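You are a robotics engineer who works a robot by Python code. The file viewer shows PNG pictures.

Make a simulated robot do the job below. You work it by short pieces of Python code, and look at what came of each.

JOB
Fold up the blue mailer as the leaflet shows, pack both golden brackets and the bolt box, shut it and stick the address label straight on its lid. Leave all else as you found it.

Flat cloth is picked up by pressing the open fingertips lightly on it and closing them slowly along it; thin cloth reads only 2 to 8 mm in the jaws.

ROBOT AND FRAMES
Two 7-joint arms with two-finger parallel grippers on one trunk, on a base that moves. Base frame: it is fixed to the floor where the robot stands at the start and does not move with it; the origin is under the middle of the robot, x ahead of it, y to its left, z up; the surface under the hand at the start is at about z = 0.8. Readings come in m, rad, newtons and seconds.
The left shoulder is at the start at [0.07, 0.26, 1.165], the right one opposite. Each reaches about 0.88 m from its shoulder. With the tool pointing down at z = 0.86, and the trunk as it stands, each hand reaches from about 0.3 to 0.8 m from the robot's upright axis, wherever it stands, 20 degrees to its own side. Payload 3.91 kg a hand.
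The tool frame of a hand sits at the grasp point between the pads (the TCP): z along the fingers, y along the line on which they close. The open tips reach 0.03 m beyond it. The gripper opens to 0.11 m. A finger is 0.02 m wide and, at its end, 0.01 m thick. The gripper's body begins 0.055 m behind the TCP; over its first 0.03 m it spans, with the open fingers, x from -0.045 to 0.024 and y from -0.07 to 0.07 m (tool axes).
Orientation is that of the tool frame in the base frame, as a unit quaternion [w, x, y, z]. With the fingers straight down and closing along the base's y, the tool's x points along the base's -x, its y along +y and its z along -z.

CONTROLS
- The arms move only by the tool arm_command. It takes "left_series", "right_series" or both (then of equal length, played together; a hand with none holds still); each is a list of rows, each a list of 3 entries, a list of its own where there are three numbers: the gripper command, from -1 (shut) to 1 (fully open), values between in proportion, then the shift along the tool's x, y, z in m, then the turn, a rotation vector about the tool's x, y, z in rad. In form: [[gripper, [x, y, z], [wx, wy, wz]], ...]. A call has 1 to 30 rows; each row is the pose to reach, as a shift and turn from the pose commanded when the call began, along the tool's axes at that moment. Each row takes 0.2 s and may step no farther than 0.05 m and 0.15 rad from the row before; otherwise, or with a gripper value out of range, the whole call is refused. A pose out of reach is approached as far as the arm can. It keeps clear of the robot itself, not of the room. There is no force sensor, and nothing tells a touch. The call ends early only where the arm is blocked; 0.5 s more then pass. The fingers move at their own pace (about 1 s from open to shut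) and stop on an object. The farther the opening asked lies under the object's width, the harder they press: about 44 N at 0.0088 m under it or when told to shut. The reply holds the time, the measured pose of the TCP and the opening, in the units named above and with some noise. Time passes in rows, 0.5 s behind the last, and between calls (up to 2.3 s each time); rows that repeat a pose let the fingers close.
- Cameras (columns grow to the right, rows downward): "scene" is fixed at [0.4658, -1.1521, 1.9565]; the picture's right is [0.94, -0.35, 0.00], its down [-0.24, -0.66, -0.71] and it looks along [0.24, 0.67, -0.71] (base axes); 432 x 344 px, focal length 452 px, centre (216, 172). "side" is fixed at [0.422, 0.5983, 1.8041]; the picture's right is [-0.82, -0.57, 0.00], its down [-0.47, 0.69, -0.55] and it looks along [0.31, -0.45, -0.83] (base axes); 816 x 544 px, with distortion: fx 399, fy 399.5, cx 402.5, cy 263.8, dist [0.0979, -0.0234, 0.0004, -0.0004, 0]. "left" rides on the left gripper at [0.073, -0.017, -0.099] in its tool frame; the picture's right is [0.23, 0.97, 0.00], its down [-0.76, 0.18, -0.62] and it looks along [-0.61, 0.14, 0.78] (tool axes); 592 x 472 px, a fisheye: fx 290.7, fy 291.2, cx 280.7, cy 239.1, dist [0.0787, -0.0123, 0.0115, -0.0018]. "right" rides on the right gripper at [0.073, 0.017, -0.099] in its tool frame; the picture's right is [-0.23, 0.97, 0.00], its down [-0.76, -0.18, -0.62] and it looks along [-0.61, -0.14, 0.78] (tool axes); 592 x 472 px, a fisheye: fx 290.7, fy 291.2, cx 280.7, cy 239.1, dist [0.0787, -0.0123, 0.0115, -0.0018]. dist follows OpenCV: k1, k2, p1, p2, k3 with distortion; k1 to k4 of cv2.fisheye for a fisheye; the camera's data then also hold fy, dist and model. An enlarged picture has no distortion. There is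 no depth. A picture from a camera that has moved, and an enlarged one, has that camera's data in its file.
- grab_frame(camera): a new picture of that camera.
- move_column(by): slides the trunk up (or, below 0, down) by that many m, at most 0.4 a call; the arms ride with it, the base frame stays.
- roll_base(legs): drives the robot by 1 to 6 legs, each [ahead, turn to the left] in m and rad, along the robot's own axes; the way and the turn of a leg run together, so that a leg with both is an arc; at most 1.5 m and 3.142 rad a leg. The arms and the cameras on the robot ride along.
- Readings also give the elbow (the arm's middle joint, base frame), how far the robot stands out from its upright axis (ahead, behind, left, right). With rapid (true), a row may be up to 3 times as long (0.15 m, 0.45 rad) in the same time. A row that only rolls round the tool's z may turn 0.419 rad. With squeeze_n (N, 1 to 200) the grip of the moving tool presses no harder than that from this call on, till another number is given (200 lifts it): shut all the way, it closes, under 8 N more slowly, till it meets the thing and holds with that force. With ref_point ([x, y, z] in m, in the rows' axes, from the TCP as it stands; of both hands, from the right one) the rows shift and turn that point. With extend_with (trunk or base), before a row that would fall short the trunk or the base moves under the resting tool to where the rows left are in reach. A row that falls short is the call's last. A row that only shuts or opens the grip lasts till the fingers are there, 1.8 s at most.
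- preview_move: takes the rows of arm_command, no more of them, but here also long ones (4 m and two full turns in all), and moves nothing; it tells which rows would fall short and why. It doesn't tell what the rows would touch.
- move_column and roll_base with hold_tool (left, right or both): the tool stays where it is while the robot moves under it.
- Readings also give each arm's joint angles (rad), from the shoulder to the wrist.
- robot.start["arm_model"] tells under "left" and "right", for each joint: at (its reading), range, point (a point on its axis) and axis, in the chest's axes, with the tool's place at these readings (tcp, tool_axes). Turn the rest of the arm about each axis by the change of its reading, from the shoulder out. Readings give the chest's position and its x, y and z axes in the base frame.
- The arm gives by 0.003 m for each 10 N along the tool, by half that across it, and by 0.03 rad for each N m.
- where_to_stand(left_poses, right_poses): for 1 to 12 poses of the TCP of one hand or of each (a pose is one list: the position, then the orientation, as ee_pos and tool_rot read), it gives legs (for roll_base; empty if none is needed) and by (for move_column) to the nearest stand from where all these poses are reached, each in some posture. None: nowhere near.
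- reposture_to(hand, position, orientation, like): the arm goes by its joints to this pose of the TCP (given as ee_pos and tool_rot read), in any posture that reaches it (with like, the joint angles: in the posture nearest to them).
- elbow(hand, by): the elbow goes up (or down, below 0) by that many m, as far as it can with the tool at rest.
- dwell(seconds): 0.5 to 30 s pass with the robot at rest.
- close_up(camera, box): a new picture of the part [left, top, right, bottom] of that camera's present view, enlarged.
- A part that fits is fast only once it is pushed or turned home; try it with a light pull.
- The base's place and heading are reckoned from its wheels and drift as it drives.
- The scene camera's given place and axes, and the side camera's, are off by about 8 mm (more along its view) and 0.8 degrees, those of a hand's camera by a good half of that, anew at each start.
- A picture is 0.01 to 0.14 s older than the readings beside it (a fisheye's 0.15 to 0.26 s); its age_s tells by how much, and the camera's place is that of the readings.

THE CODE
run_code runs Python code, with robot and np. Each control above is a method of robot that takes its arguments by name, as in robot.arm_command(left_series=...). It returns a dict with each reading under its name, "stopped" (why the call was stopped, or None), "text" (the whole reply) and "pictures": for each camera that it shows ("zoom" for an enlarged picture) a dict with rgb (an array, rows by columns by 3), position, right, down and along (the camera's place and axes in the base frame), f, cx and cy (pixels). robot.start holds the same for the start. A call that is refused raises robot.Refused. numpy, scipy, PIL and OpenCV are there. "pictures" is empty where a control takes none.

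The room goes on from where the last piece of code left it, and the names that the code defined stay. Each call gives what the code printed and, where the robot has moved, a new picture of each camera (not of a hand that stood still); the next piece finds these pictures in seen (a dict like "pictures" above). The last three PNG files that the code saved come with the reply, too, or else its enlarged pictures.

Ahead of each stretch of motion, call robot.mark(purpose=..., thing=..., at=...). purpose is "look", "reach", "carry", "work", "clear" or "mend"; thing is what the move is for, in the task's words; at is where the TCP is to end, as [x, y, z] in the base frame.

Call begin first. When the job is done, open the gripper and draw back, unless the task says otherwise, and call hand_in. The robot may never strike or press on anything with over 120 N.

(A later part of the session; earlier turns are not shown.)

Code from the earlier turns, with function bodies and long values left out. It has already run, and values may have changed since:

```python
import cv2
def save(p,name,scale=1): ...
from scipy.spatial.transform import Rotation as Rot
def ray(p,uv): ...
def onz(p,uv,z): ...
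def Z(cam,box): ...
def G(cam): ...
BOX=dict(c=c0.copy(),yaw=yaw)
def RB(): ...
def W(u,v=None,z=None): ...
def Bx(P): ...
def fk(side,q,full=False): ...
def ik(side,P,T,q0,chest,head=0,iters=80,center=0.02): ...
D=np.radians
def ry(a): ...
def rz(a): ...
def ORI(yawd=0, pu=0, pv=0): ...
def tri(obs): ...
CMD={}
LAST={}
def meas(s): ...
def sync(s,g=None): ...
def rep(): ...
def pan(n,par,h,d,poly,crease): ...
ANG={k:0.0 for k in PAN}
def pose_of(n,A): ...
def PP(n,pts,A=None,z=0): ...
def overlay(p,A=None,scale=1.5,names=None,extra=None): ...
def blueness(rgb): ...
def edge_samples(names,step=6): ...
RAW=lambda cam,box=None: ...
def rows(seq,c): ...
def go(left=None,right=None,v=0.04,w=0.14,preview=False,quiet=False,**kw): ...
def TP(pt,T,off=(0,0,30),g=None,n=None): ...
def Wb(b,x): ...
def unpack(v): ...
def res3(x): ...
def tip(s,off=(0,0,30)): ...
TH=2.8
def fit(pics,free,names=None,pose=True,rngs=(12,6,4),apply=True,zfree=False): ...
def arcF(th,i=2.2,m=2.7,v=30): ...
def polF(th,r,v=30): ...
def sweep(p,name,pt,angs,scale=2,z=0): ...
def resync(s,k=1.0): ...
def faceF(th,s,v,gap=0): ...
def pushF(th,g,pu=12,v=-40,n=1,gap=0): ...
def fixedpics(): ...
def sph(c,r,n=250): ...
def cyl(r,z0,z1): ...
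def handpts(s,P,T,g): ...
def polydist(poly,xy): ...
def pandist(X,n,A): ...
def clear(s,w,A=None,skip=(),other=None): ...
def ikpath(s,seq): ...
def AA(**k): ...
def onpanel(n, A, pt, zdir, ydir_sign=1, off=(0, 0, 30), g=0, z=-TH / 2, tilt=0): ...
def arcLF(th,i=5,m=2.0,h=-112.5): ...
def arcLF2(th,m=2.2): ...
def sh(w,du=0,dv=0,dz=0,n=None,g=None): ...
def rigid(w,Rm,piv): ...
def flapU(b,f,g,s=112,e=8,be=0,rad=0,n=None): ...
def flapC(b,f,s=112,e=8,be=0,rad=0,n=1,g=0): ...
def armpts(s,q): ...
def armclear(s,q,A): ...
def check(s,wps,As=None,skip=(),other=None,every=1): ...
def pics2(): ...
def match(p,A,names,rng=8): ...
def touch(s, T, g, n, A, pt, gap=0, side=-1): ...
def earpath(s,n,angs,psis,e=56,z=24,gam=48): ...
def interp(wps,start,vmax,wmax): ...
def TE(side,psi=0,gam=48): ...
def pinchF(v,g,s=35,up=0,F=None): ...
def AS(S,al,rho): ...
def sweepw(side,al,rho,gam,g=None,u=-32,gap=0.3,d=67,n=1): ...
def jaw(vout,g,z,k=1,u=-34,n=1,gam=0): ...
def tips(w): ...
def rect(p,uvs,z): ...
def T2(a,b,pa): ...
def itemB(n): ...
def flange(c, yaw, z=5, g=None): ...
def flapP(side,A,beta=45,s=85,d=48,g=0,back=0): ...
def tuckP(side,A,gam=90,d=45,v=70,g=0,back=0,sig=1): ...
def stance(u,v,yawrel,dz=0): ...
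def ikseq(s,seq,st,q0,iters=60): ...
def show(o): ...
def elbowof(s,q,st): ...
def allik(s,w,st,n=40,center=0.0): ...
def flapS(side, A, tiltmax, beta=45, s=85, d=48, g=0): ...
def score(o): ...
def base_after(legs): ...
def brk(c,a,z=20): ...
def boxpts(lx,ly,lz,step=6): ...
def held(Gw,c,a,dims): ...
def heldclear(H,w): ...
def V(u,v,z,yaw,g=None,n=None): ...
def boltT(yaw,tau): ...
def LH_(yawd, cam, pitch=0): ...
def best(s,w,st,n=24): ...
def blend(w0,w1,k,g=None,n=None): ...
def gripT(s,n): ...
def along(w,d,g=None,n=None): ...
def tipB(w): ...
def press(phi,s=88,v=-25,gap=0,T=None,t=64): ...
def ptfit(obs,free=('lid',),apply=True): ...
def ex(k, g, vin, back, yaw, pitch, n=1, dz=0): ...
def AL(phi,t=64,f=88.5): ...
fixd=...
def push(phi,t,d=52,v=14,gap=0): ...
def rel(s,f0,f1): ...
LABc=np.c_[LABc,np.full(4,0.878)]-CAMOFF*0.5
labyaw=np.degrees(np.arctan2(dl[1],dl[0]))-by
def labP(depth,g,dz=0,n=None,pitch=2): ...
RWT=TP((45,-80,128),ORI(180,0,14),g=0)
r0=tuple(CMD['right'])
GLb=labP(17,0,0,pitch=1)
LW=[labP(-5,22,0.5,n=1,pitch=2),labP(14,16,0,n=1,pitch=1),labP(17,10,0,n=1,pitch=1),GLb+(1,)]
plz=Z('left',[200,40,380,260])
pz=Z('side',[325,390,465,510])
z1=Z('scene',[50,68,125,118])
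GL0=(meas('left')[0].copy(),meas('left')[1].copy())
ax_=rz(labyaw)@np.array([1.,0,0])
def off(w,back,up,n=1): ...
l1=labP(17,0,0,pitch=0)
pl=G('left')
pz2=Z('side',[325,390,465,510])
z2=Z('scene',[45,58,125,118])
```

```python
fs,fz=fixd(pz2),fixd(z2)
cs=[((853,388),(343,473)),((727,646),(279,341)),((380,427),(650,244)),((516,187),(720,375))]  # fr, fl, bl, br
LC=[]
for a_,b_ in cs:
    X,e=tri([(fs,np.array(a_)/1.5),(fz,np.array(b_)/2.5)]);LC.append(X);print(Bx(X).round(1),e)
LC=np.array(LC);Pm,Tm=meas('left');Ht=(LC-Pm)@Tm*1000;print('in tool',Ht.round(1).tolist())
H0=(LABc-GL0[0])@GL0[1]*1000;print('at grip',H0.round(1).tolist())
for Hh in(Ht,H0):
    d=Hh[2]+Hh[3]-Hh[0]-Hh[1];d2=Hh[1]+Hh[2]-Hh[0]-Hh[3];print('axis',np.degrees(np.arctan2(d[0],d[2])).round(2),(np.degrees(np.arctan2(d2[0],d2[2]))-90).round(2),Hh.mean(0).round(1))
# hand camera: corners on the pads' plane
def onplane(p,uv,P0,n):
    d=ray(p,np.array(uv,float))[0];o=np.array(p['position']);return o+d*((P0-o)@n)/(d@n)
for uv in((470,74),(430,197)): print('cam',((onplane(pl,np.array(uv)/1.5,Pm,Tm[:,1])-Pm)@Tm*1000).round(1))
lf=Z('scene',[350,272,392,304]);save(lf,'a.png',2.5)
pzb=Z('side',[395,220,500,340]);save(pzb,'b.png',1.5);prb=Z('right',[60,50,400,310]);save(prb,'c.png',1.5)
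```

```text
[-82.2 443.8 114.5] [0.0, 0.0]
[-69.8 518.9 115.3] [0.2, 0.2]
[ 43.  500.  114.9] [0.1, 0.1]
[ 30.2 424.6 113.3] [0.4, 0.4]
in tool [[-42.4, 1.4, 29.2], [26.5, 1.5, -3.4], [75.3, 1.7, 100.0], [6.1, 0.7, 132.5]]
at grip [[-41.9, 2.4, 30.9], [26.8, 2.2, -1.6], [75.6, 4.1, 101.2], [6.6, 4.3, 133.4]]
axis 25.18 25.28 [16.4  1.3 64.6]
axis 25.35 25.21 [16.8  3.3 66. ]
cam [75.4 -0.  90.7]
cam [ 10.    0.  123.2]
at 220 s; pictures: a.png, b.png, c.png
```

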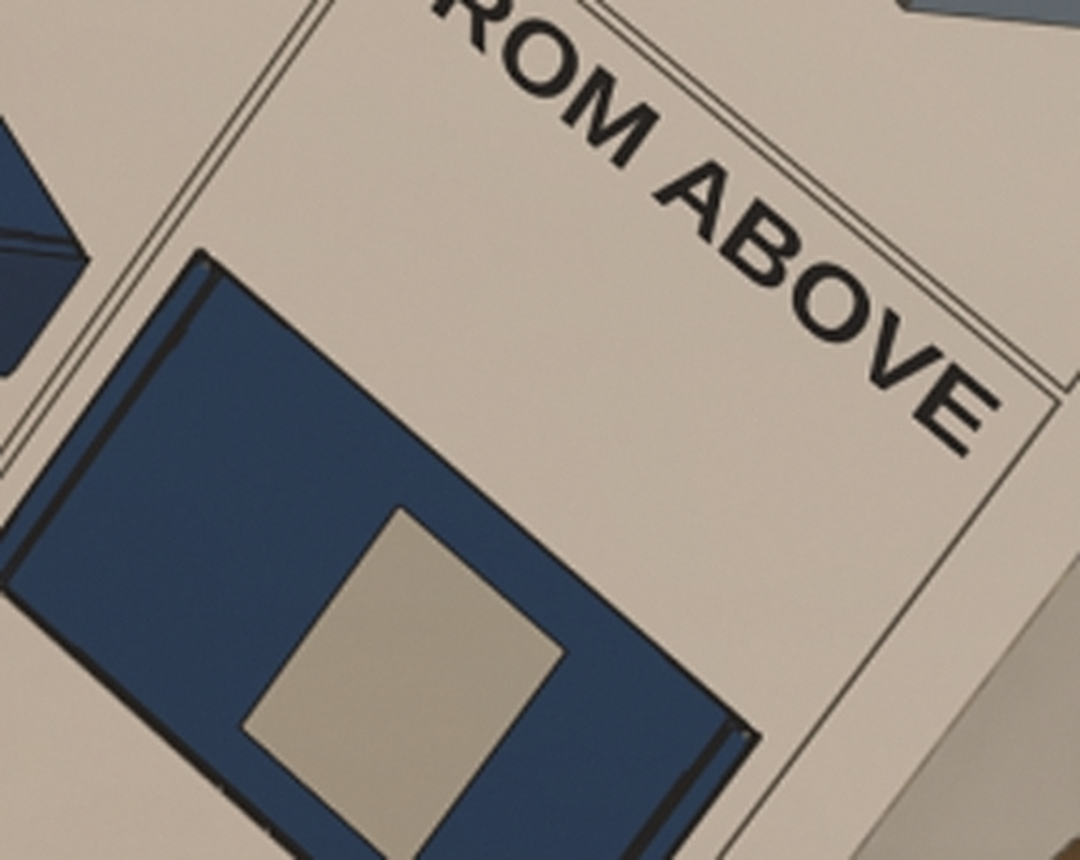

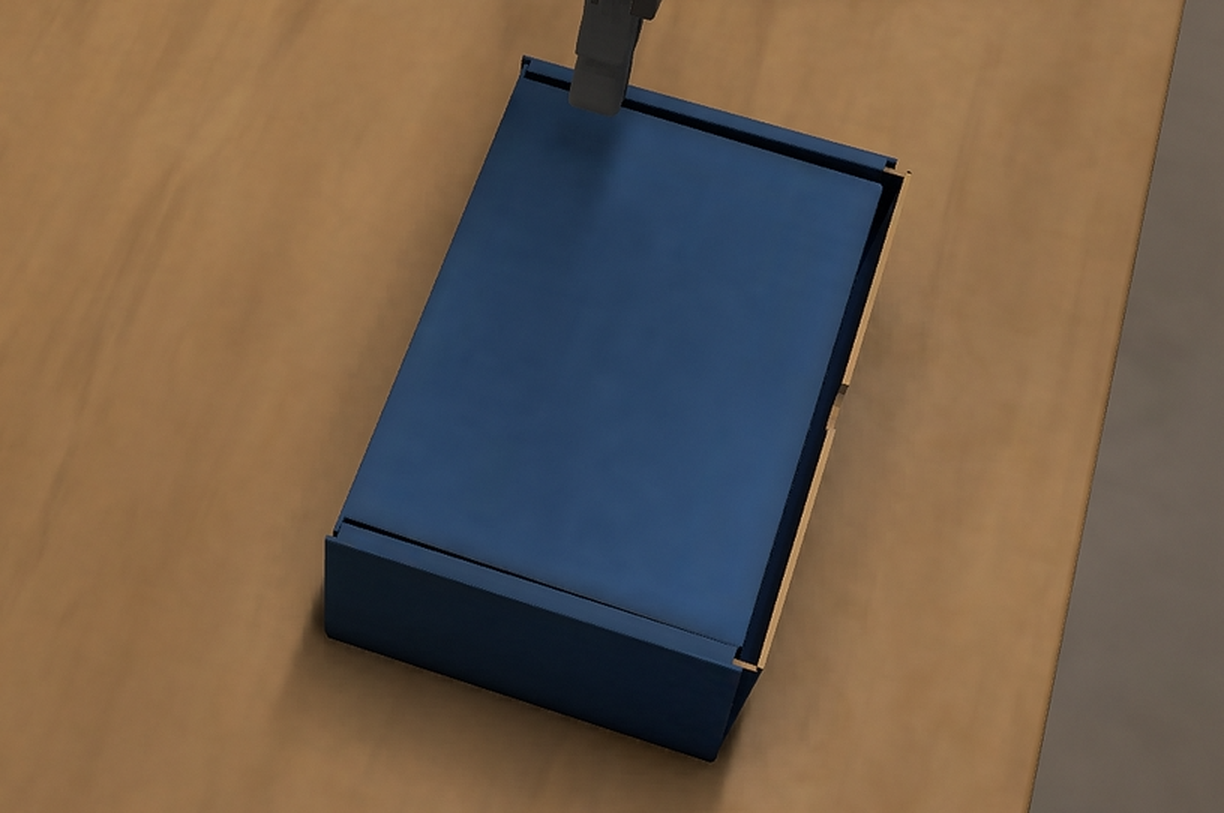

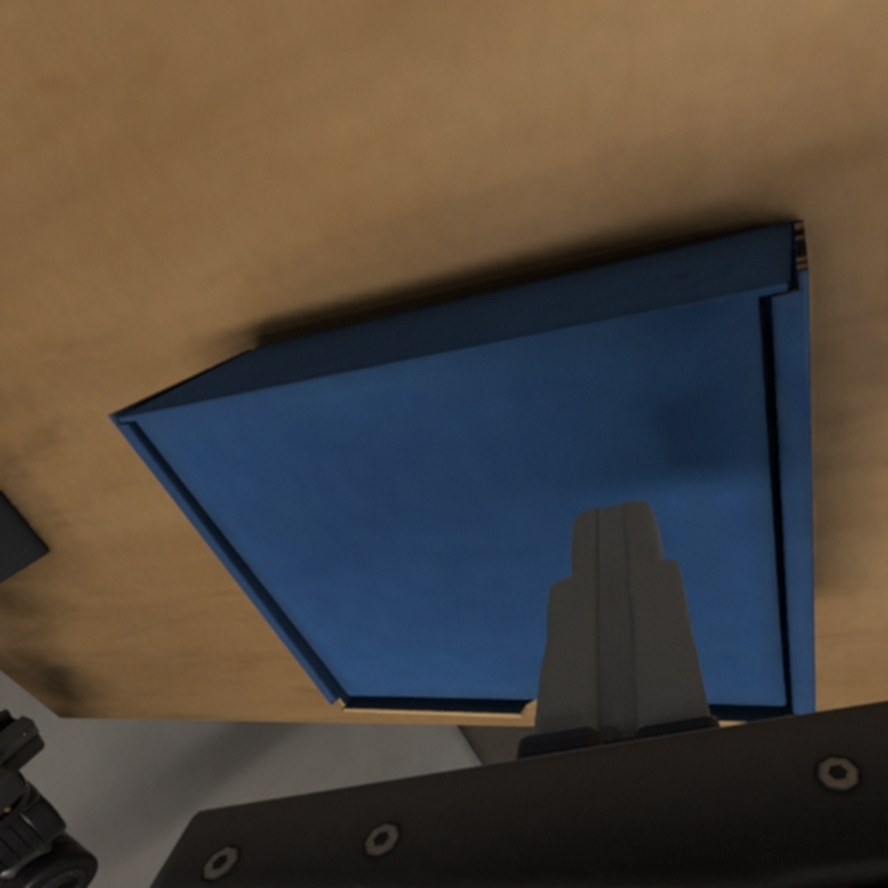

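```python
lf=Z('scene',[346,276,396,316]);save(lf,'a.png',2.5)
fp=fixd(pzb)
lc=[]
for a_,b_ in(((882,184),(786,706)),((741,647),(345,696)),((343,517),(133,421)),((526,78),(760,297))):
    X,e=tri([(fp,np.array(a_)/1.5),(prb,np.array(b_)/1.5)]);lc.append(Bx(X));print(Bx(X).round(1),e)
obs=[(fp,1.5,(326,537),(83,127.4,82.3)),(fp,1.5,(326,637),(83,127.4,0)),(fp,1.5,(715,762),(-83,127.4,0)),(fp,1.5,(742,670),(-83,127.4,82.3)),(fp,1.5,(523,56),(83,-127.4,83.5)),(fp,1.5,(897,160),(-83,-127.4,83.5)),
     (fp,1.5,(882,184),('lid',(326.5,-116),-TH)),(fp,1.5,(763,668),('F',(-164.5,123.5),-TH)),(fp,1.5,(910,174),('F',(-164.5,-123.5),-TH))]
ptfit(obs,('lid','F'),apply=False)
obs2=[(prb,1.5,(108,416),(83,127.4,82.3)),(prb,1.5,(807,268),(83,-127.4,82.3)),(prb,1.5,(803,220),(83,-127.4,0)),(prb,1.5,(331,703),(-83,127.4,82.3)),(prb,1.5,(786,706),('lid',(326.5,-116),-TH)),(prb,1.5,(345,696),('lid',(326.5,116),-TH)),(prb,1.5,(760,297),('lid',(165.5,-116),-TH)),(prb,1.5,(340,710),('F',(-164.5,123.5),-TH))]
ptfit(obs2,('lid','F'),apply=False)
```

```text
[ -79.2 -116.4   75.1] [2.4, 2.4]
[-76.4 117.8  79.2] [4.2, 4.2]
[ 84.1 115.6  82.7] [3.9, 3.9]
[  82.1 -117.5   79. ] [4.1, 4.1]
shift [-0.3 -0.9  0. ] yaw -0.16 {'lid': np.float64(91.9), 'F': np.float64(85.5)} res [ 0.2  0.9  0.  -0.7  0.2  0.1 -0.   0.7  0.5 -0.7  0.3 -0.8 -0.9 -0.3 -0.4  0.9  0.2 -0.3]
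shift [7.5 0.8 0. ] yaw -0.38 {'lid': np.float64(91.4), 'F': np.float64(86.5)} res [ 0.3 -0.  -0.1  1.8  0.   0.  -0.7  0.4 -0.4  0.5  0.3 -0.4 -0.4 -2.1  1.2 -1.1]
at 220 s; pictures: a.png
```

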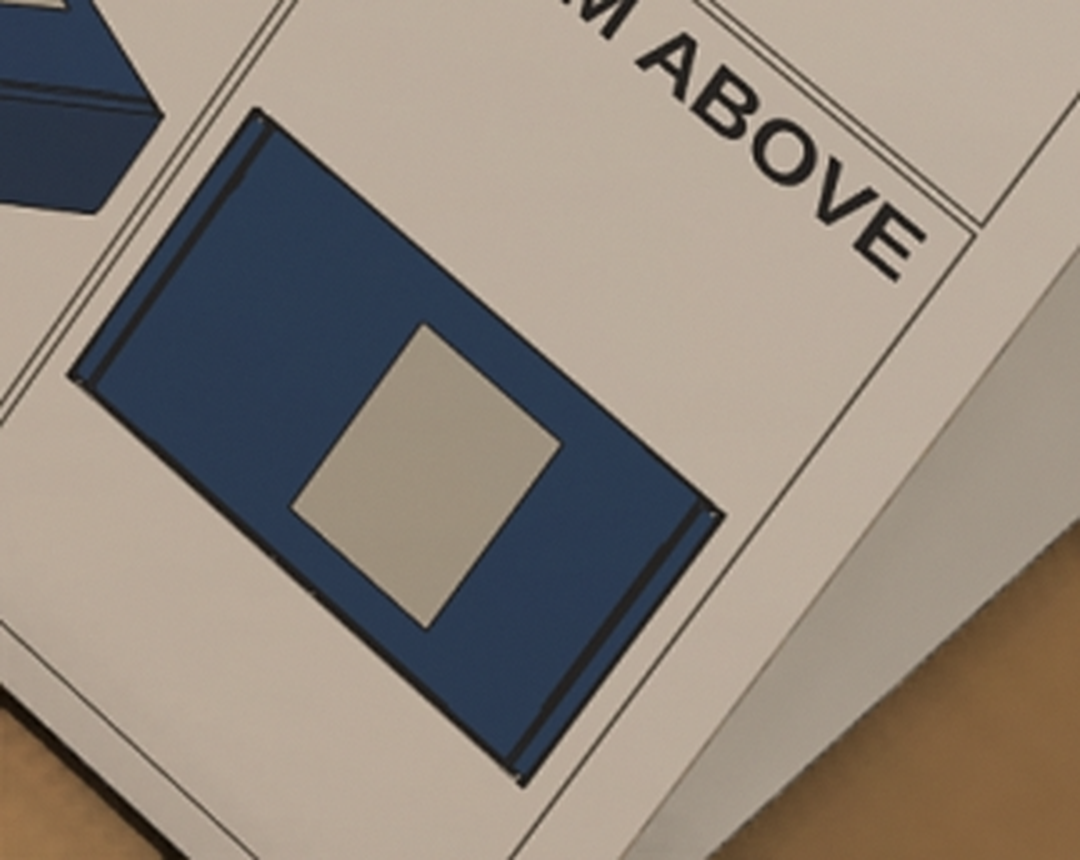

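```python
Hm=cv2.getPerspectiveTransform(np.float32([(257,108),(725,515),(523,787),(68,376)]),np.float32([(84,128),(84,-128),(-84,-128),(-84,128)]))
Lf=cv2.perspectiveTransform(np.float32([[(423,322),(562,444),(427,631),(290,507)]]),Hm)[0];print(Lf.round(1),Lf.mean(0))
ptfit(obs,('lid','F'));by=np.degrees(BOX['yaw']);ANG['lid']=91.7;ANG['T']=93
resync('left');resync('right')
LT_=Lf.mean(0)
def lidz(u): return 83.5-(82-u)*np.tan(D(1.7))
Hl=Ht.copy();Hl[:,1]=0
def lay(pitch,gap=0,g=0,n=None,du=0,dv=0,yaw=0):
    # label's far edge centre at its place, gap mm above the lid
    T=RB()@rz(yaw)@ry(pitch)@RB().T@LH_(-25.25,1);u=LT_[0]+57+du
    return TP((u,LT_[1]+dv,lidz(u)+gap),T,(Hl[2]+Hl[3])/2,g,n)
def labpts(w): return Bx(w[0]+(Hl/1000)@w[1].T)
for pt in(5,6,7,8): w=lay(pt);print(pt,clear('left',w,ANG,other=CMD['right']),labpts(w).round(1).tolist())
l0=tuple(CMD['left']);HV=lay(6.5,9)
LW=[sh(blend(l0,HV,0.07,0),dz=6,n=1),sh(blend(l0,HV,0.45,0),du=28,dz=22,n=5),sh(blend(l0,HV,0.86,0),du=8,dz=18,n=5),HV+(3,)]
rw=interp(LW,CMD['left'],.04,.14);I=ikpath('left',rw)
LG=np.array([Hl[0]*(1-a)*(1-b)+Hl[1]*a*(1-b)+Hl[2]*a*b+Hl[3]*(1-a)*b for a in np.linspace(0,1,12) for b in np.linspace(0,1,16)])/1000
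for i,(w,(q,e,m)) in enumerate(zip(rw,I)): print(i,tipB(w).round(0),clear('left',w,ANG,other=CMD['right']),heldclear(LG,w),armclear('left',q,ANG),q.round(2),round(e*1000),round(m,2))
go(left=LW+[lay(6.5,0)],preview=True)
```

```text
[[ 57.6  18.1]
 [ 57.5 -58. ]
 [-57.8 -58.6]
 [-57.5  18. ]] [ -0.0476 -20.1071]
shift [-0.3 -0.9  0. ] yaw -0.16 {'lid': np.float64(91.9), 'F': np.float64(85.5)} res [ 0.2  0.9  0.  -0.7  0.2  0.1 -0.   0.7  0.5 -0.7  0.3 -0.8 -0.9 -0.3 -0.4  0.9  0.2 -0.3]
5 {'body': ('F', 15.9), 'fing': ('lid', -1.4), 'other': 89.1} [[-56.8, -58.1, 92.7], [-56.9, 18.1, 92.7], [57.0, 18.1, 82.8], [56.9, -58.3, 82.8]]
6 {'body': ('F', 16.3), 'fing': ('lid', 0.0), 'other': 88.3} [[-56.6, -58.1, 94.7], [-56.7, 18.1, 94.7], [57.0, 18.1, 82.8], [56.9, -58.3, 82.8]]
7 {'body': ('F', 16.5), 'fing': ('lid', 2.0), 'other': 87.5} [[-56.3, -58.1, 96.7], [-56.5, 18.1, 96.7], [57.0, 18.1, 82.7], [56.9, -58.3, 82.8]]
8 {'body': ('F', 16.9), 'fing': ('lid', 3.9), 'other': 86.7} [[-56.1, -58.1, 98.6], [-56.3, 18.1, 98.7], [57.0, 18.1, 82.7], [56.9, -58.3, 82.8]]
0 [-57. 444. 119.] {'body': ('base', 45.0), 'fing': ('label', 32.3), 'other': 495.2} ('disp', 40.7, np.float64(118.1)) ('base', 45.0) [ 1.17  1.58 -1.73  2.21  0.45  0.03 -0.31] 0 0.31
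1 [-50. 406. 121.] {'body': ('base', 45.0), 'fing': ('label', 35.3), 'other': 456.8} ('disp', 42.3, np.float64(119.6)) ('base', 45.0) [ 1.02  1.5  -1.55  2.28  0.43 -0.12 -0.36] 0 0.24
2 [-43. 368. 124.] {'body': ('base', 45.0), 'fing': ('base', 45.0), 'other': 418.4} ('disp', 44.0, np.float64(121.1)) ('base', 45.0) [ 0.94  1.41 -1.43  2.33  0.39 -0.28 -0.4 ] 0 0.18
3 [-35. 330. 126.] {'body': ('base', 45.0), 'fing': ('base', 45.0), 'other': 380.1} ('F', 45.0, np.float64(122.6)) ('base', 45.0) [ 0.9   1.3  -1.34  2.37  0.35 -0.44 -0.44] 0 0.14
4 [-28. 292. 128.] {'body': ('base', 45.0), 'fing': ('base', 45.0), 'other': 342.0} ('F', 45.0, np.float64(124.2)) ('base', 45.0) [ 0.88  1.17 -1.27  2.4   0.31 -0.59 -0.48] 0 0.12
5 [-21. 254. 131.] {'body': ('base', 45.0), 'fing': ('base', 45.0), 'other': 304.1} ('F', 45.0, np.float64(125.7)) ('base', 45.0) [ 0.87  1.03 -1.22  2.4   0.27 -0.74 -0.52] 0 0.11
6 [-23. 213. 129.] {'body': ('base', 45.0), 'fing': ('base', 45.0), 'other': 266.3} ('F', 45.0, np.float64(123.1)) ('table', 7.8) [ 0.82  0.87 -1.17  2.42  0.3  -0.88 -0.65] 0 0.1
7 [-26. 173. 127.] {'body': ('base', 45.0), 'fing': ('base', 45.0), 'other': 229.7} ('OL', 37.1, np.float64(120.5)) ('table', -40.8) [ 0.73  0.67 -1.1   2.41  0.36 -1.01 -0.86] 0 0.1
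8 [-28. 132. 126.] {'body': ('F', 38.6), 'fing': ('ML', 29.6), 'other': 194.8} ('ML', 34.3, np.float64(117.9)) ('table', -99.7) [ 0.61  0.43 -0.99  2.38  0.47 -1.09 -1.19] 0 0.13
9 [-30.  91. 124.] {'body': ('F', 20.7), 'fing': ('IL', 27.9), 'other': 163.0} ('ML', 31.6, np.float64(115.3)) ('table', -146.0) [ 0.47  0.14 -0.9   2.33  0.65 -1.11 -1.64] 0 0.18
10 [-33.  50. 122.] {'body': ('F', 12.4), 'fing': ('lid', 29.1), 'other': 129.3} ('lid', 29.8, np.float64(112.8)) ('table', -150.9) [ 0.44 -0.05 -0.95  2.27  0.91 -1.07 -1.98] 0 0.25
11 [-34.  26. 116.] {'body': ('F', 14.1), 'fing': ('lid', 22.7), 'other': 111.4} ('lid', 22.9, np.float64(105.8)) ('table', -146.9) [ 0.45 -0.1  -1.01  2.21  1.01 -1.02 -2.04] 0 0.3
12 [-36.   3. 109.] {'body': ('F', 15.7), 'fing': ('lid', 16.3), 'other': 96.4} ('lid', 15.9, np.float64(98.8)) ('table', -143.4) [ 0.46 -0.14 -1.07  2.15  1.06 -0.97 -2.06] 0 0.26
13 [-38. -20. 103.] {'body': ('F', 17.3), 'fing': ('lid', 10.0), 'other': 85.6} ('lid', 9.0, np.float64(91.8)) ('table', -139.6) [ 0.47 -0.19 -1.11  2.08  1.1  -0.93 -2.05] 0 0.22
15 rows: every row is in reach
at 220 s; pictures: scene, side
```

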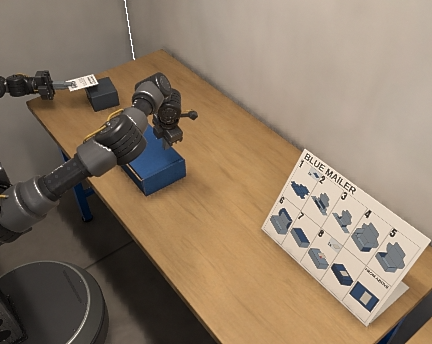

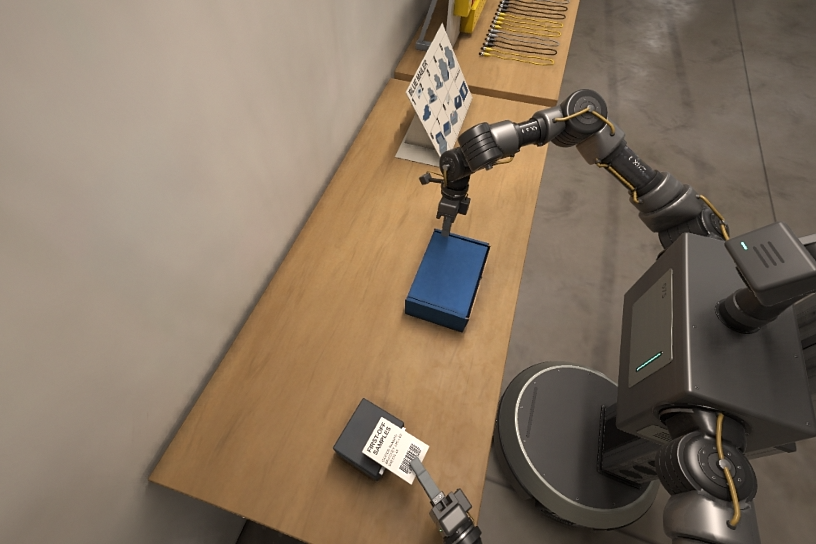

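```python
chn=np.array(LAST['chest position']);ax=np.array(LAST['chest axes'])[0];stn=(chn,np.arctan2(ax[1],ax[0]))
te=[Bx(x) for x in onz(G('side'),np.array([(473,540),(490,440),(541,180)],float),0.8)];print(np.round(te),Bx(np.array(LAST['left_elbow'])).round(0))
def tabclear(s,q):
    d=[]
    for c,r in armpts(s,q):
        ue=np.interp(c[1],[te[2][1],te[0][1]],[te[2][0],te[0][0]]);du=max(ue-c[0],0);dz=max(c[2]+3,0);d.append(np.hypot(du,dz)-r)
    return min(d)
for i in(0,3,6,8,10,13):
    S=allik('left',rw[i],stn,30);S=[x for x in S if x[0][2]<0];S.sort(key=lambda x:x[0][0])
    print(i,'mine',elbowof('left',I[i][0],stn)[3].round(0),round(tabclear('left',I[i][0])),'| all',[(round(float(q[0]),2),round(tabclear('left',q))) for q,m in S[::max(1,len(S)//6)]])
```

```text
[[-216.  557.   -3.]
 [-210.  365.   -3.]
 [-185. -521.   -3.]] [-499.  719.  233.]
0 mine [-480.  719.  231.] 71 | all [(-0.94, 71), (-0.85, 71), (-0.77, 71), (-0.52, 71), (1.21, 71), (1.38, 71), (1.58, 71)]
3 mine [-397.  697.  170.] 78 | all [(0.26, 78), (0.33, 78), (0.95, 78), (1.08, 78)]
6 mine [-301.  610.   72.] 46 | all [(0.39, 32), (0.48, 37), (0.81, 45), (1.07, 55), (1.21, 54), (1.39, 54)]
8 mine [-288.  474.  -35.] 6 | all [(0.29, 25), (0.35, 22), (0.42, 20), (0.48, 17), (1.06, 10), (1.2, 38)]
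10 mine [-327.  294.  -86.] 45 | all [(0.15, 64), (0.16, 64), (0.7, -26), (1.31, 88), (1.31, 88), (1.55, 91), (2.1, 91), (2.11, 91), (2.11, 91), (2.11, 92)]
13 mine [-327.  243.  -75.] 52 | all [(0.2, 71), (0.2, 71), (0.35, 68), (0.36, 68), (0.48, 49), (0.7, -18), (1.25, 67), (1.33, 77), (1.51, 77), (1.63, 77), (1.72, 77)]
at 220 s; pictures: none, as the robot has not moved
```

```python
def tabc(s,q,st):
    P=elbowof(s,q,st);d=[]
    for a,b,r in((2,3,55),(3,4,52),(4,5,60)):
        for k in np.linspace(0,1,9):
            c=P[a]*(1-k)+P[b]*k;rr=72 if (a==2 and k==1) else r
            ue=np.interp(c[1],[te[2][1],te[0][1]],[te[2][0],te[0][0]]);d.append(np.hypot(max(ue-c[0],0),max(c[2]+3,0))-rr)
    return min(d)
for dz,back in((0,0),(0.1,0),(0,0.07)):
    st=(chn+[-back*np.cos(stn[1]),-back*np.sin(stn[1]),dz],stn[1]);print('dz',dz,'back',back)
    for i in(6,8,10,13):
        S=allik('left',rw[i],st,45);S=[x for x in S if x[0][2]<0];S.sort(key=lambda x:elbowof('left',x[0],st)[3][2])
        print('  ',i,[(int(elbowof('left',q,st)[3][2]),round(tabc('left',q,st)),round(float(m),2)) for q,m in S[::max(1,len(S)//9)]])
```

```text
dz 0 back 0
   6 [(-47, 32, 0.09), (-40, 33, 0.1), (-11, 36, 0.1), (3, 39, 0.1), (22, 38, 0.1), (26, 38, 0.1), (31, 37, 0.1), (36, 37, 0.1), (43, 37, 0.1), (48, 37, 0.1), (49, 37, 0.1), (106, 50, 0.09), (120, 50, 0.09), (149, 49, 0.09), (158, 49, 0.09), (174, 49, 0.09), (190, 49, 0.08)]
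   8 [(-106, 23, 0.13), (-79, 18, 0.13), (-73, 16, 0.13), (-58, 14, 0.13), (-24, -8, 0.13), (11, -34, 0.13), (50, -18, 0.12), (63, -5, 0.12), (287, 85, 0.02), (287, 85, 0.02), (287, 85, 0.02), (287, 85, 0.02)]
   10 [(-98, 56, 0.21), (-94, 50, 0.25), (-91, 59, 0.02), (-91, 59, 0.02), (-86, 43, 0.25), (-57, -5, 0.25), (152, 84, 0.02), (153, 84, 0.02), (153, 84, 0.02), (153, 84, 0.02), (176, 86, 0.13), (282, 86, 0.25), (312, 86, 0.25), (315, 86, 0.25), (398, 86, 0.14), (416, 86, 0.02)]
   13 [(-85, 66, 0.02), (-85, 66, 0.02), (-85, 63, 0.14), (-79, 59, 0.19), (-34, -23, 0.07), (-26, -33, 0.02), (132, 64, 0.02), (132, 64, 0.02), (132, 64, 0.02), (166, 72, 0.26), (256, 72, 0.4), (277, 72, 0.4), (304, 72, 0.38), (311, 72, 0.35), (327, 72, 0.24)]
dz 0.1 back 0
   6 [(-22, 60, 0.26), (-14, 60, 0.26), (10, 61, 0.26), (14, 61, 0.26), (30, 61, 0.26), (96, 61, 0.26), (125, 61, 0.26), (140, 61, 0.26), (153, 61, 0.26), (218, 60, 0.26), (256, 59, 0.04)]
   8 [(13, 54, 0.29), (18, 54, 0.29), (123, 52, 0.3), (126, 52, 0.3), (157, 51, 0.18), (183, 50, 0.02), (183, 50, 0.02), (330, 85, 0.02), (330, 85, 0.02), (399, 85, 0.02)]
   10 [(-24, 69, 0.26), (-20, 66, 0.39), (-2, 71, 0.02), (-2, 71, 0.02), (12, 48, 0.4), (39, 17, 0.41), (121, 51, 0.02), (286, 86, 0.02), (311, 86, 0.17), (405, 86, 0.1)]
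   13 [(-1, 64, 0.38), (0, 70, 0.02), (1, 63, 0.4), (10, 48, 0.42), (15, 38, 0.43), (44, 8, 0.28), (75, 12, 0.12), (79, 14, 0.11), (80, 15, 0.1), (98, 30, 0.02), (264, 72, 0.02), (264, 72, 0.02), (264, 72, 0.02), (264, 72, 0.02), (349, 72, 0.22), (383, 72, 0.05)]
dz 0 back 0.07
   6 [(-72, 43, 0.33), (-13, 54, 0.33), (16, 60, 0.32), (27, 62, 0.32), (88, 66, 0.32), (143, 68, 0.33), (160, 69, 0.33), (169, 69, 0.33), (183, 69, 0.33), (187, 69, 0.33), (208, 70, 0.33), (242, 71, 0.33), (291, 72, 0.07), (298, 73, 0.02), (298, 73, 0.02)]
   8 [(-64, 36, 0.35), (-35, 36, 0.35), (-1, 39, 0.35), (74, 37, 0.35), (87, 43, 0.35), (187, 58, 0.36), (249, 61, 0.31), (263, 62, 0.24)]
   10 [(-85, 47, 0.23), (-78, 52, 0.03), (-77, 52, 0.02), (-77, 52, 0.02), (-71, 43, 0.41), (-46, 37, 0.45), (-8, 16, 0.45), (36, -3, 0.46), (83, 20, 0.46), (249, 60, 0.35)]
   13 [(-74, 59, 0.09), (-72, 61, 0.02), (-72, 61, 0.02), (-42, 44, 0.36), (32, -10, 0.49), (188, 36, 0.5), (214, 44, 0.46), (231, 51, 0.42), (294, 72, 0.34), (360, 72, 0.24)]
at 220 s; pictures: none, as the robot has not moved
```

```python
def LP_(u,v,z,yawd,pitch,n=None): return TP((u,v,z),RB()@rz(yawd)@ry(pitch)@RB().T@LH_(-25.25,1),g=0,n=n)
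for cand in([LP_(-52,450,128,-12,3,1),LP_(-20,340,160,-20,16,3),LP_(-5,215,172,-22,24,3),LP_(-15,95,165,-14,23,3),LP_(-30,15,138,-4,16,2)],):
    rw=interp(cand,CMD['left'],.04,.14);q=np.array(LAST['left_joint angles']);I=ikpath('left',rw)
    for i,w in enumerate(rw):
        q,e,m=ik('left',w[0],w[1],q,*stn,iters=25,center=0.0)
        s=''
        if i%2==1 or i==len(rw)-1:
            S=[x for x in allik('left',w,stn,30) if x[0][2]<0];S.sort(key=lambda x:elbowof('left',x[0],stn)[3][2])
            s=[(int(elbowof('left',q_,stn)[3][2]),round(tabc('left',q_,stn)),round(float(m_),2)) for q_,m_ in S[::max(1,len(S)//4)]]
        print(i,tipB(w).round(0),heldclear(LG,w)[:2],'min-motion',int(elbowof('left',q,stn)[3][2]),round(tabc('left',q,stn)),round(e*1000),round(m,2),'centred',int(elbowof('left',I[i][0],stn)[3][2]),round(tabc('left',I[i][0],stn)),s)
    go(left=cand+[HV+(3,)],preview=True)
```

```text
0 [-52. 450. 128.] ('F', 45.0) min-motion 233 82 0 0.36 centred 236 82 
1 [-41. 413. 139.] ('F', 45.0) min-motion 237 107 0 0.32 centred 233 107 [(225, 107, 0.32), (230, 107, 0.32), (233, 107, 0.32), (233, 107, 0.32), (247, 107, 0.02), (403, 107, 0.19)]
2 [-30. 377. 149.] ('F', 45.0) min-motion 244 133 0 0.3 centred 226 133 
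3 [-20. 340. 160.] ('F', 45.0) min-motion 256 158 0 0.31 centred 221 158 [(79, 95, 0.32), (127, 138, 0.32), (183, 158, 0.31), (216, 158, 0.31), (275, 158, 0.31), (310, 158, 0.07)]
4 [-15. 298. 164.] ('F', 45.0) min-motion 268 171 0 0.29 centred 215 171 
5 [-10. 257. 168.] ('F', 45.0) min-motion 283 183 0 0.28 centred 214 165 [(60, 2, 0.02), (182, 133, 0.29), (363, 183, 0.13), (379, 183, 0.02)]
6 [ -5. 215. 172.] ('F', 45.0) min-motion 300 196 0 0.3 centred 219 157 
7 [ -8. 175. 170.] ('F', 45.0) min-motion 309 193 0 0.26 centred 220 152 [(98, 29, 0.08), (148, 80, 0.26), (270, 193, 0.26), (333, 193, 0.26), (356, 193, 0.26)]
8 [-12. 135. 167.] ('F', 45.0) min-motion 321 189 0 0.24 centred 228 160 
9 [-15.  95. 165.] ('F', 45.0) min-motion 339 186 0 0.24 centred 248 179 [(5, -63, 0.02), (146, 78, 0.12), (185, 116, 0.25), (304, 186, 0.24), (476, 186, 0.02)]
10 [-22.  55. 151.] ('lid', 36.5) min-motion 354 161 0 0.25 centred 271 161 
11 [-30.  15. 138.] ('lid', 28.7) min-motion 384 136 0 0.2 centred 382 136 [(-25, -24, 0.02), (-5, -62, 0.3), (-4, -62, 0.3), (-3, -64, 0.3), (114, 46, 0.27), (145, 67, 0.02), (363, 136, 0.12)]
15 rows: left hand would fall short: row 14, 15 (row 14: joint 5 at its end (1 is at the shoulder); short by 0.016 m and 0.052 rad; another posture of the arm reaches the last pose; with extend_with the robot looks for a place from which the rows are in reach)
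at 220 s; pictures: scene, side
```

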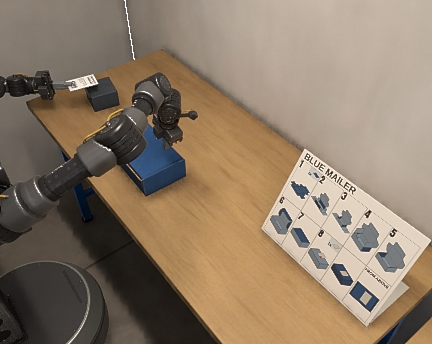

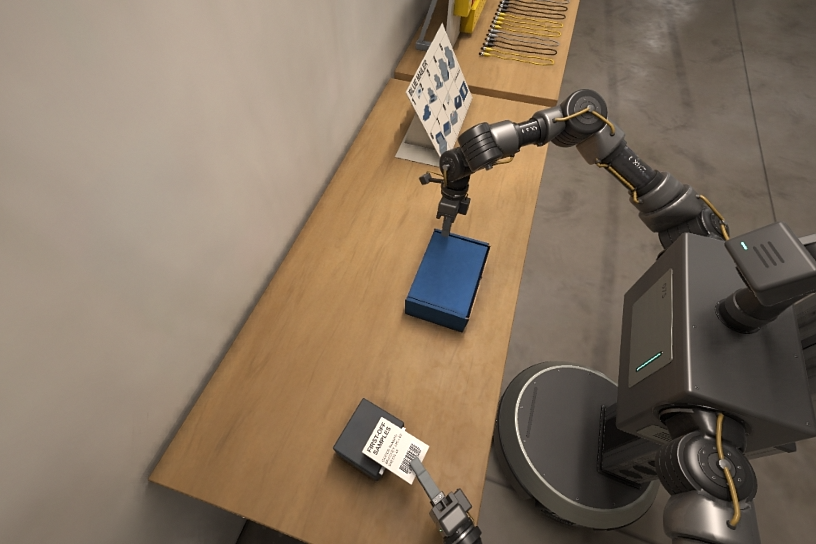

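```python
for nm,w in(('lay',lay(6.5,0)),('pre',rw[-1]),('mid',rw[9])):
    S=allik('left',w,stn,70);S.sort(key=lambda x:(x[0][2]>0,np.sign(x[0][6]),elbowof('left',x[0],stn)[3][2]));print(nm,len(S))
    for q,m in S[::max(1,len(S)//12)]: print('   ',q.round(2),round(float(m),2),elbowof('left',q,stn)[3].round(0),round(tabc('left',q,stn)))
q=np.array(LAST['left_joint angles'])
for w in rw+interp([HV+(3,)],list(rw[-1]),.04,.14):
    q,e,m=ik('left',w[0],w[1],q,*stn,iters=25,center=0.0);print(q.round(2),round(e*1000))
```

```text
lay 29
    [ 0.28 -0.28 -0.92  2.08  0.84 -0.87 -2.1 ] 0.12 [-388.  211.  -91.] 57
    [ 0.17 -0.38 -0.8   2.09  0.68 -0.84 -2.17] 0.02 [-426.  179.  -88.] 59
    [ 0.17 -0.38 -0.8   2.09  0.68 -0.84 -2.17] 0.02 [-426.  179.  -88.] 59
    [ 0.53 -0.13 -1.2   2.07  1.16 -0.93 -1.97] 0.27 [-307.  263.  -69.] 28
    [ 0.74 -0.06 -1.43  2.05  1.42 -0.99 -1.89] 0.05 [-249.  286.  -29.] -31
    [ 0.76 -0.06 -1.46  2.05  1.45 -1.   -1.88] 0.02 [-243.  288.  -24.] -38
    [ 0.76 -0.06 -1.46  2.05  1.45 -1.   -1.88] 0.02 [-243.  288.  -24.] -38
    [ 1.27  0.   -1.45  2.05 -1.45 -1.69  1.26] 0.02 [-142.  310.  139.] 64
    [ 1.27  0.   -1.45  2.05 -1.45 -1.69  1.26] 0.02 [-142.  310.  139.] 64
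    [ 1.27  0.   -1.45  2.05 -1.45 -1.69  1.26] 0.02 [-142.  310.  139.] 64
    [ 1.29  0.01 -1.48  2.05 -1.4  -1.68  1.25] 0.06 [-140.  312.  145.] 64
    [ 1.47  0.04 -1.71  2.08 -0.97 -1.63  1.09] 0.37 [-128.  323.  203.] 64
    [ 1.59  0.03 -1.88  2.09 -0.61 -1.61  0.95] 0.39 [-125.  322.  245.] 64
    [ 1.8  -0.07 -2.26  2.1   0.17 -1.6   0.61] 0.31 [-134.  290.  314.] 64
    [ 1.92 -0.23 -2.55  2.09  0.79 -1.62  0.34] 0.02 [-153.  237.  346.] 64
pre 24
    [ 0.69 -0.13 -0.5   2.2  -1.24 -1.46 -0.02] 0.23 [-247.  277.  -25.] -33
    [ 0.73 -0.01 -0.66  2.21 -0.87 -1.45 -0.18] 0.3 [-235.  317.  -20.] -47
    [ 0.88  0.18 -1.08  2.22  0.03 -1.44 -0.62] 0.29 [-203.  379.   18.] -51
    [ 0.96  0.2  -1.23  2.22  0.34 -1.44 -0.77] 0.3 [-190.  388.   39.] -30
    [ 1.06  0.21 -1.4   2.21  0.68 -1.44 -0.94] 0.3 [-174.  388.   66.] -3
    [ 1.24  0.17 -1.68  2.2   1.23 -1.46 -1.19] 0.23 [-148.  373.  119.] 50
    [ 1.3   0.14 -1.77  2.2   1.4  -1.47 -1.25] 0.06 [-141.  364.  140.] 67
    [ 0.67 -0.21 -0.4   2.2  -1.44 -1.47  0.06] 0.03 [-255.  249.  -25.] -24
    [ 0.66 -0.21 -0.4   2.2  -1.45 -1.47  0.06] 0.02 [-256.  248.  -25.] -24
    [ 1.82  0.03 -1.77  2.2  -1.45 -1.22  1.88] 0.02 [-136.  319.  335.] 136
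    [ 1.82  0.03 -1.77  2.2  -1.45 -1.22  1.88] 0.02 [-136.  319.  335.] 136
    [ 2.18 -0.17 -2.19  2.21 -1.01 -1.17  2.05] 0.23 [-192.  252.  443.] 136
mid 33
    [ 0.59 -0.38 -0.3   2.27  0.74 -1.85 -2.33] 0.02 [-286.  191.  -26.] 9
    [ 0.59 -0.38 -0.3   2.27  0.74 -1.85 -2.33] 0.02 [-286.  191.  -26.] 9
    [ 0.69 -0.18 -0.53  2.26  1.1  -1.85 -2.35] 0.15 [-249.  257.  -22.] -30
    [ 0.82 -0.   -0.76  2.26  1.45 -1.87 -2.37] 0.02 [-212.  317.    6.] -63
    [ 1.19  0.39 -0.75  2.26 -1.42 -0.82  0.78] 0.05 [-163.  463.  133.] 64
    [ 1.19  0.39 -0.76  2.26 -1.41 -0.82  0.78] 0.06 [-163.  465.  135.] 66
    [ 1.2   0.4  -0.78  2.26 -1.39 -0.82  0.78] 0.07 [-163.  467.  138.] 69
    [ 1.34  0.5  -1.02  2.26 -1.15 -0.81  0.79] 0.25 [-165.  499.  185.] 116
    [ 1.38  0.52 -1.08  2.26 -1.11 -0.81  0.79] 0.25 [-165.  504.  195.] 126
    [ 1.54  0.57 -1.32  2.27 -0.89 -0.8   0.8 ] 0.25 [-169.  519.  244.] 175
    [ 1.6   0.58 -1.42  2.27 -0.82 -0.8   0.81] 0.25 [-171.  522.  262.] 186
    [ 1.62  0.58 -1.44  2.27 -0.8  -0.8   0.81] 0.25 [-172.  523.  267.] 186
    [ 1.72  0.59 -1.59  2.27 -0.68 -0.79  0.82] 0.24 [-176.  524.  295.] 186
    [ 1.88  0.57 -1.82  2.27 -0.49 -0.79  0.83] 0.24 [-182.  518.  340.] 186
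    [ 2.08  0.49 -2.13  2.27 -0.22 -0.79  0.85] 0.24 [-194.  495.  401.] 186
    [ 2.28  0.33 -2.48  2.27  0.12 -0.79  0.87] 0.09 [-212.  443.  465.] 186
    [ 2.31  0.28 -2.55  2.27  0.2  -0.79  0.88] 0.02 [-216.  429.  476.] 186
[ 1.55  1.6  -1.99  2.16  0.29  0.12 -0.22] 0
[ 1.61  1.54 -1.92  2.19  0.13  0.04 -0.13] 0
[ 1.67  1.45 -1.87  2.21 -0.02 -0.02 -0.02] 0
[ 1.74  1.35 -1.82  2.2  -0.16 -0.05  0.11] 0
[ 1.77  1.24 -1.81  2.23 -0.22 -0.15  0.21] 0
[ 1.8   1.12 -1.8   2.23 -0.29 -0.23  0.32] 0
[ 1.84  0.99 -1.79  2.22 -0.35 -0.28  0.44] 0
[ 1.84  0.87 -1.79  2.26 -0.37 -0.47  0.53] 0
[ 1.85  0.73 -1.8   2.28 -0.42 -0.64  0.66] 0
[ 1.87  0.57 -1.81  2.27 -0.5  -0.79  0.83] 0
[ 1.9   0.35 -1.87  2.27 -0.63 -1.05  1.09] 0
[ 1.98 -0.03 -1.95  2.2  -1.27 -1.2   1.94] 0
[ 2.13 -0.36 -2.24  2.16 -1.45 -1.2   2.55] 0
[ 2.14 -0.38 -2.5   2.15 -1.45 -1.14  2.98] 206
[ 2.05 -0.38 -2.55  2.12 -1.45 -1.08  2.98] 271
at 220 s; pictures: none, as the robot has not moved
```

```python
def fkw(s,q,g=0):
    p,t=fk(s,q);Rc=Rot.from_euler('z',stn[1]).as_matrix();return (stn[0]+Rc@p,Rc@t,g)
q0=np.array(LAST['left_joint angles']);print(Bx(fkw('left',q0)[0])-Bx(CMD['left'][0]))
HV=lay(7,10)
qh,e,m=ik('left',HV[0],HV[1],np.array([1.68,0,-2.0,2.1,-0.35,-1.6,0.85]),*stn,iters=40,center=0);print(qh.round(2),e,m)
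from scipy.interpolate import CubicSpline
qm=np.array([1.76,1.0,-1.85,2.25,-0.15,-0.45,0.30]);qm2=np.array([1.76,0.42,-1.92,2.22,-0.36,-1.12,0.70])
cs_=CubicSpline([0,0.42,0.76,1],[q0,qm,qm2,qh],bc_type='natural')
PATH=[fkw('left',cs_(k))+(1,) for k in np.linspace(0,1,15)[1:-1]]+[HV+(1,)]
for k,w in zip(np.linspace(0,1,15)[1:],PATH):
    z=RB().T@w[1];print(tipB(w).round(0),'dir',np.degrees(np.arctan2(z[1,2],z[0,2])).round(0),'pitch',np.degrees(np.arcsin(-z[2,2])).round(0),'roll',np.degrees(np.arcsin(z[2,0])).round(0),heldclear(LG,w),clear('left',w,ANG,other=CMD['right']),round(tabc('left',cs_(k),stn)))
LY=lay(7,0)
OUT=[along(LY,0,8,1),along(LY,-12,10,1),along(LY,-30,10,1),along(LY,-60,10,1)]
go(left=PATH+[LY+(1,)]+OUT,preview=True)
```

```text
[0.8292 0.2637 1.2554]
[ 1.64  0.05 -1.94  2.11 -0.35 -1.59  0.75] 4.45770119221969e-16 0.4020611415659543
[-34. 430. 128.] dir -38.0 pitch 3.0 roll -3.0 ('disp', 43.1, np.float64(120.4)) {'body': ('base', 45.0), 'fing': ('label', 36.1), 'other': 477.0} 81
[-18. 381. 141.] dir -41.0 pitch 5.0 roll -6.0 ('F', 45.0, np.float64(127.5)) {'body': ('label', 30.9), 'fing': ('base', 45.0), 'other': 425.3} 103
[ -7. 335. 153.] dir -43.0 pitch 8.0 roll -7.0 ('F', 45.0, np.float64(133.6)) {'body': ('label', 42.8), 'fing': ('base', 45.0), 'other': 376.7} 125
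[ -1. 291. 161.] dir -45.0 pitch 11.0 roll -8.0 ('F', 45.0, np.float64(137.0)) {'body': ('base', 45.0), 'fing': ('base', 45.0), 'other': 332.0} 144
[  2. 251. 164.] dir -45.0 pitch 13.0 roll -9.0 ('F', 45.0, np.float64(136.4)) {'body': ('base', 45.0), 'fing': ('base', 45.0), 'other': 291.6} 158
[  4. 215. 162.] dir -44.0 pitch 16.0 roll -9.0 ('F', 45.0, np.float64(130.9)) {'body': ('base', 45.0), 'fing': ('base', 45.0), 'other': 255.8} 165
[  6. 182. 154.] dir -42.0 pitch 18.0 roll -8.0 ('OL', 37.2, np.float64(120.8)) {'body': ('base', 45.0), 'fing': ('base', 45.0), 'other': 225.0} 165
[  6. 151. 143.] dir -39.0 pitch 19.0 roll -7.0 ('lid', 24.3, np.float64(107.7)) {'body': ('base', 45.0), 'fing': ('base', 45.0), 'other': 199.0} 159
[  5. 122. 131.] dir -36.0 pitch 20.0 roll -6.0 ('lid', 13.3, np.float64(96.1)) {'body': ('OL', 39.4), 'fing': ('ML', 37.3), 'other': 177.2} 148
[  3.  93. 121.] dir -34.0 pitch 18.0 roll -5.0 ('lid', 6.3, np.float64(88.1)) {'body': ('OL', 14.6), 'fing': ('lid', 29.5), 'other': 155.9} 134
[ -2.  65. 114.] dir -31.0 pitch 16.0 roll -4.0 ('lid', 2.6, np.float64(84.7)) {'body': ('OL', -0.0), 'fing': ('lid', 22.3), 'other': 129.4} 118
[-10.  36. 109.] dir -29.0 pitch 13.0 roll -3.0 ('lid', 1.7, np.float64(85.2)) {'body': ('F', -1.0), 'fing': ('lid', 17.7), 'other': 105.8} 102
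[-21.   7. 106.] dir -27.0 pitch 10.0 roll -3.0 ('lid', 4.9, np.float64(88.1)) {'body': ('F', 1.9), 'fing': ('lid', 14.4), 'other': 88.9} 87
[-38. -20. 104.] dir -25.0 pitch 6.0 roll -3.0 ('lid', 10.0, np.float64(92.7)) {'body': ('F', 17.9), 'fing': ('lid', 12.0), 'other': 85.1} 76
21 rows: every row is in reach
at 220 s; pictures: scene, side
```

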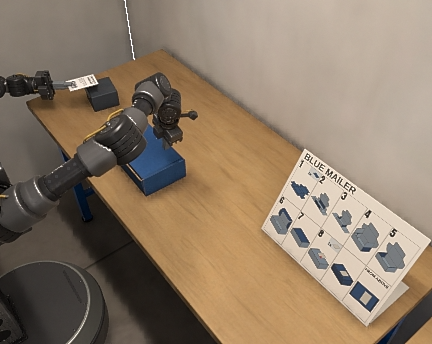

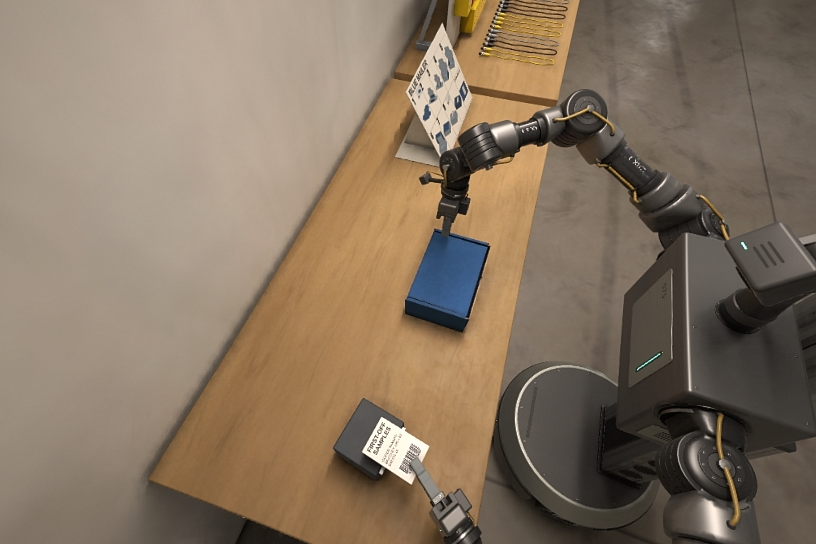

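```python
dzs=[0,0,0,0,0,2,8,16,22,25,25,21,12,0];dus=[-4,-8,-10,-12,-14,-16,-18,-20,-22,-23,-22,-18,-11,0]
P2=[sh(w,du=a,dz=b,n=1) for w,a,b in zip(PATH,dus,dzs)]
q=q0.copy();bad=False
for w in P2+[LY]:
    q,e,m=ik('left',w[0],w[1],q,*stn,iters=25,center=0.0);cl=clear('left',w,ANG,other=CMD['right']);hc=heldclear(LG,w)
    print(tipB(w).round(0),hc[:2],cl,q.round(2),round(e*1000),round(m,2),round(tabc('left',q,stn)))
    if w is not LY: bad|=hc[1]<9 or cl['body'][1]<12
if not bad and go(left=P2+[LY+(1,)]+OUT,preview=True):
    go(left=P2[:11])
    print(Bx(np.array(LAST['left_elbow'])).round(0))
    go(left=P2[11:]+[LY+(1,)]+OUT,preview=True)
```

```text
[-38. 430. 128.] ('disp', 43.1) {'body': ('base', 45.0), 'fing': ('label', 36.4), 'other': 477.5} [ 1.55  1.53 -1.99  2.15  0.31  0.08 -0.18] 0 0.36 81
[-26. 381. 141.] ('F', 45.0) {'body': ('label', 38.3), 'fing': ('base', 45.0), 'other': 426.2} [ 1.6   1.44 -1.95  2.19  0.2  -0.03 -0.09] 0 0.32 103
[-17. 335. 153.] ('F', 45.0) {'body': ('base', 45.0), 'fing': ('base', 45.0), 'other': 377.7} [ 1.65  1.34 -1.91  2.23  0.1  -0.13  0.01] 0 0.28 125
[-13. 291. 161.] ('F', 45.0) {'body': ('base', 45.0), 'fing': ('base', 45.0), 'other': 333.1} [ 1.71  1.23 -1.89  2.26  0.01 -0.25  0.11] 0 0.25 144
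[-12. 251. 164.] ('F', 45.0) {'body': ('base', 45.0), 'fing': ('base', 45.0), 'other': 292.9} [ 1.75  1.12 -1.88  2.29 -0.07 -0.37  0.21] 0 0.23 158
[-12. 215. 164.] ('F', 45.0) {'body': ('base', 45.0), 'fing': ('base', 45.0), 'other': 257.1} [ 1.79  1.   -1.88  2.31 -0.16 -0.5   0.32] 0 0.21 167
[-12. 182. 162.] ('F', 45.0) {'body': ('base', 45.0), 'fing': ('base', 45.0), 'other': 225.0} [ 1.83  0.87 -1.88  2.32 -0.24 -0.63  0.46] 0 0.19 173
[-14. 151. 159.] ('ML', 40.7) {'body': ('base', 45.0), 'fing': ('base', 45.0), 'other': 196.5} [ 1.88  0.74 -1.9   2.33 -0.33 -0.77  0.62] 0 0.19 175
[-17. 122. 153.] ('lid', 35.2) {'body': ('base', 45.0), 'fing': ('base', 45.0), 'other': 171.6} [ 1.91  0.59 -1.93  2.33 -0.42 -0.91  0.79] 0 0.18 170
[-20.  93. 146.] ('lid', 30.1) {'body': ('F', 44.8), 'fing': ('base', 45.0), 'other': 150.1} [ 1.95  0.43 -1.97  2.32 -0.53 -1.05  0.99] 0 0.2 159
[-24.  65. 139.] ('lid', 26.7) {'body': ('F', 26.9), 'fing': ('base', 45.0), 'other': 132.1} [ 2.01  0.22 -2.05  2.29 -0.7  -1.18  1.32] 0 0.22 143
[-28.  36. 130.] ('lid', 23.2) {'body': ('F', 16.1), 'fing': ('lid', 39.2), 'other': 114.6} [ 2.04 -0.1  -2.1   2.24 -1.33 -1.25  2.13] 0 0.13 123
[-32.   7. 118.] ('lid', 17.3) {'body': ('F', 15.0), 'fing': ('lid', 26.7), 'other': 95.4} [ 2.17 -0.38 -2.5   2.18 -1.45 -1.17  2.98] 183 0.02 107
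[-38. -20. 104.] ('lid', 10.0) {'body': ('F', 17.9), 'fing': ('lid', 12.0), 'other': 85.1} [ 2.07 -0.38 -2.55  2.13 -1.45 -1.08  2.98] 268 0.02 77
[-38. -20.  94.] ('lid', -0.0) {'body': ('F', 16.5), 'fing': ('lid', 2.0), 'other': 87.5} [ 2.02 -0.38 -2.55  2.1  -1.45 -1.09  2.98] 271 0.02 61
21 rows: left hand would fall short: row 15, 16, 17, 18, 19, 20, 21 (row 15: the arm would meet the robot's body; short by 0.018 m and 0.035 rad; another posture of the arm reaches the last pose; with extend_with the robot looks for a place from which the rows are in reach)
at 220 s; pictures: scene, side
```

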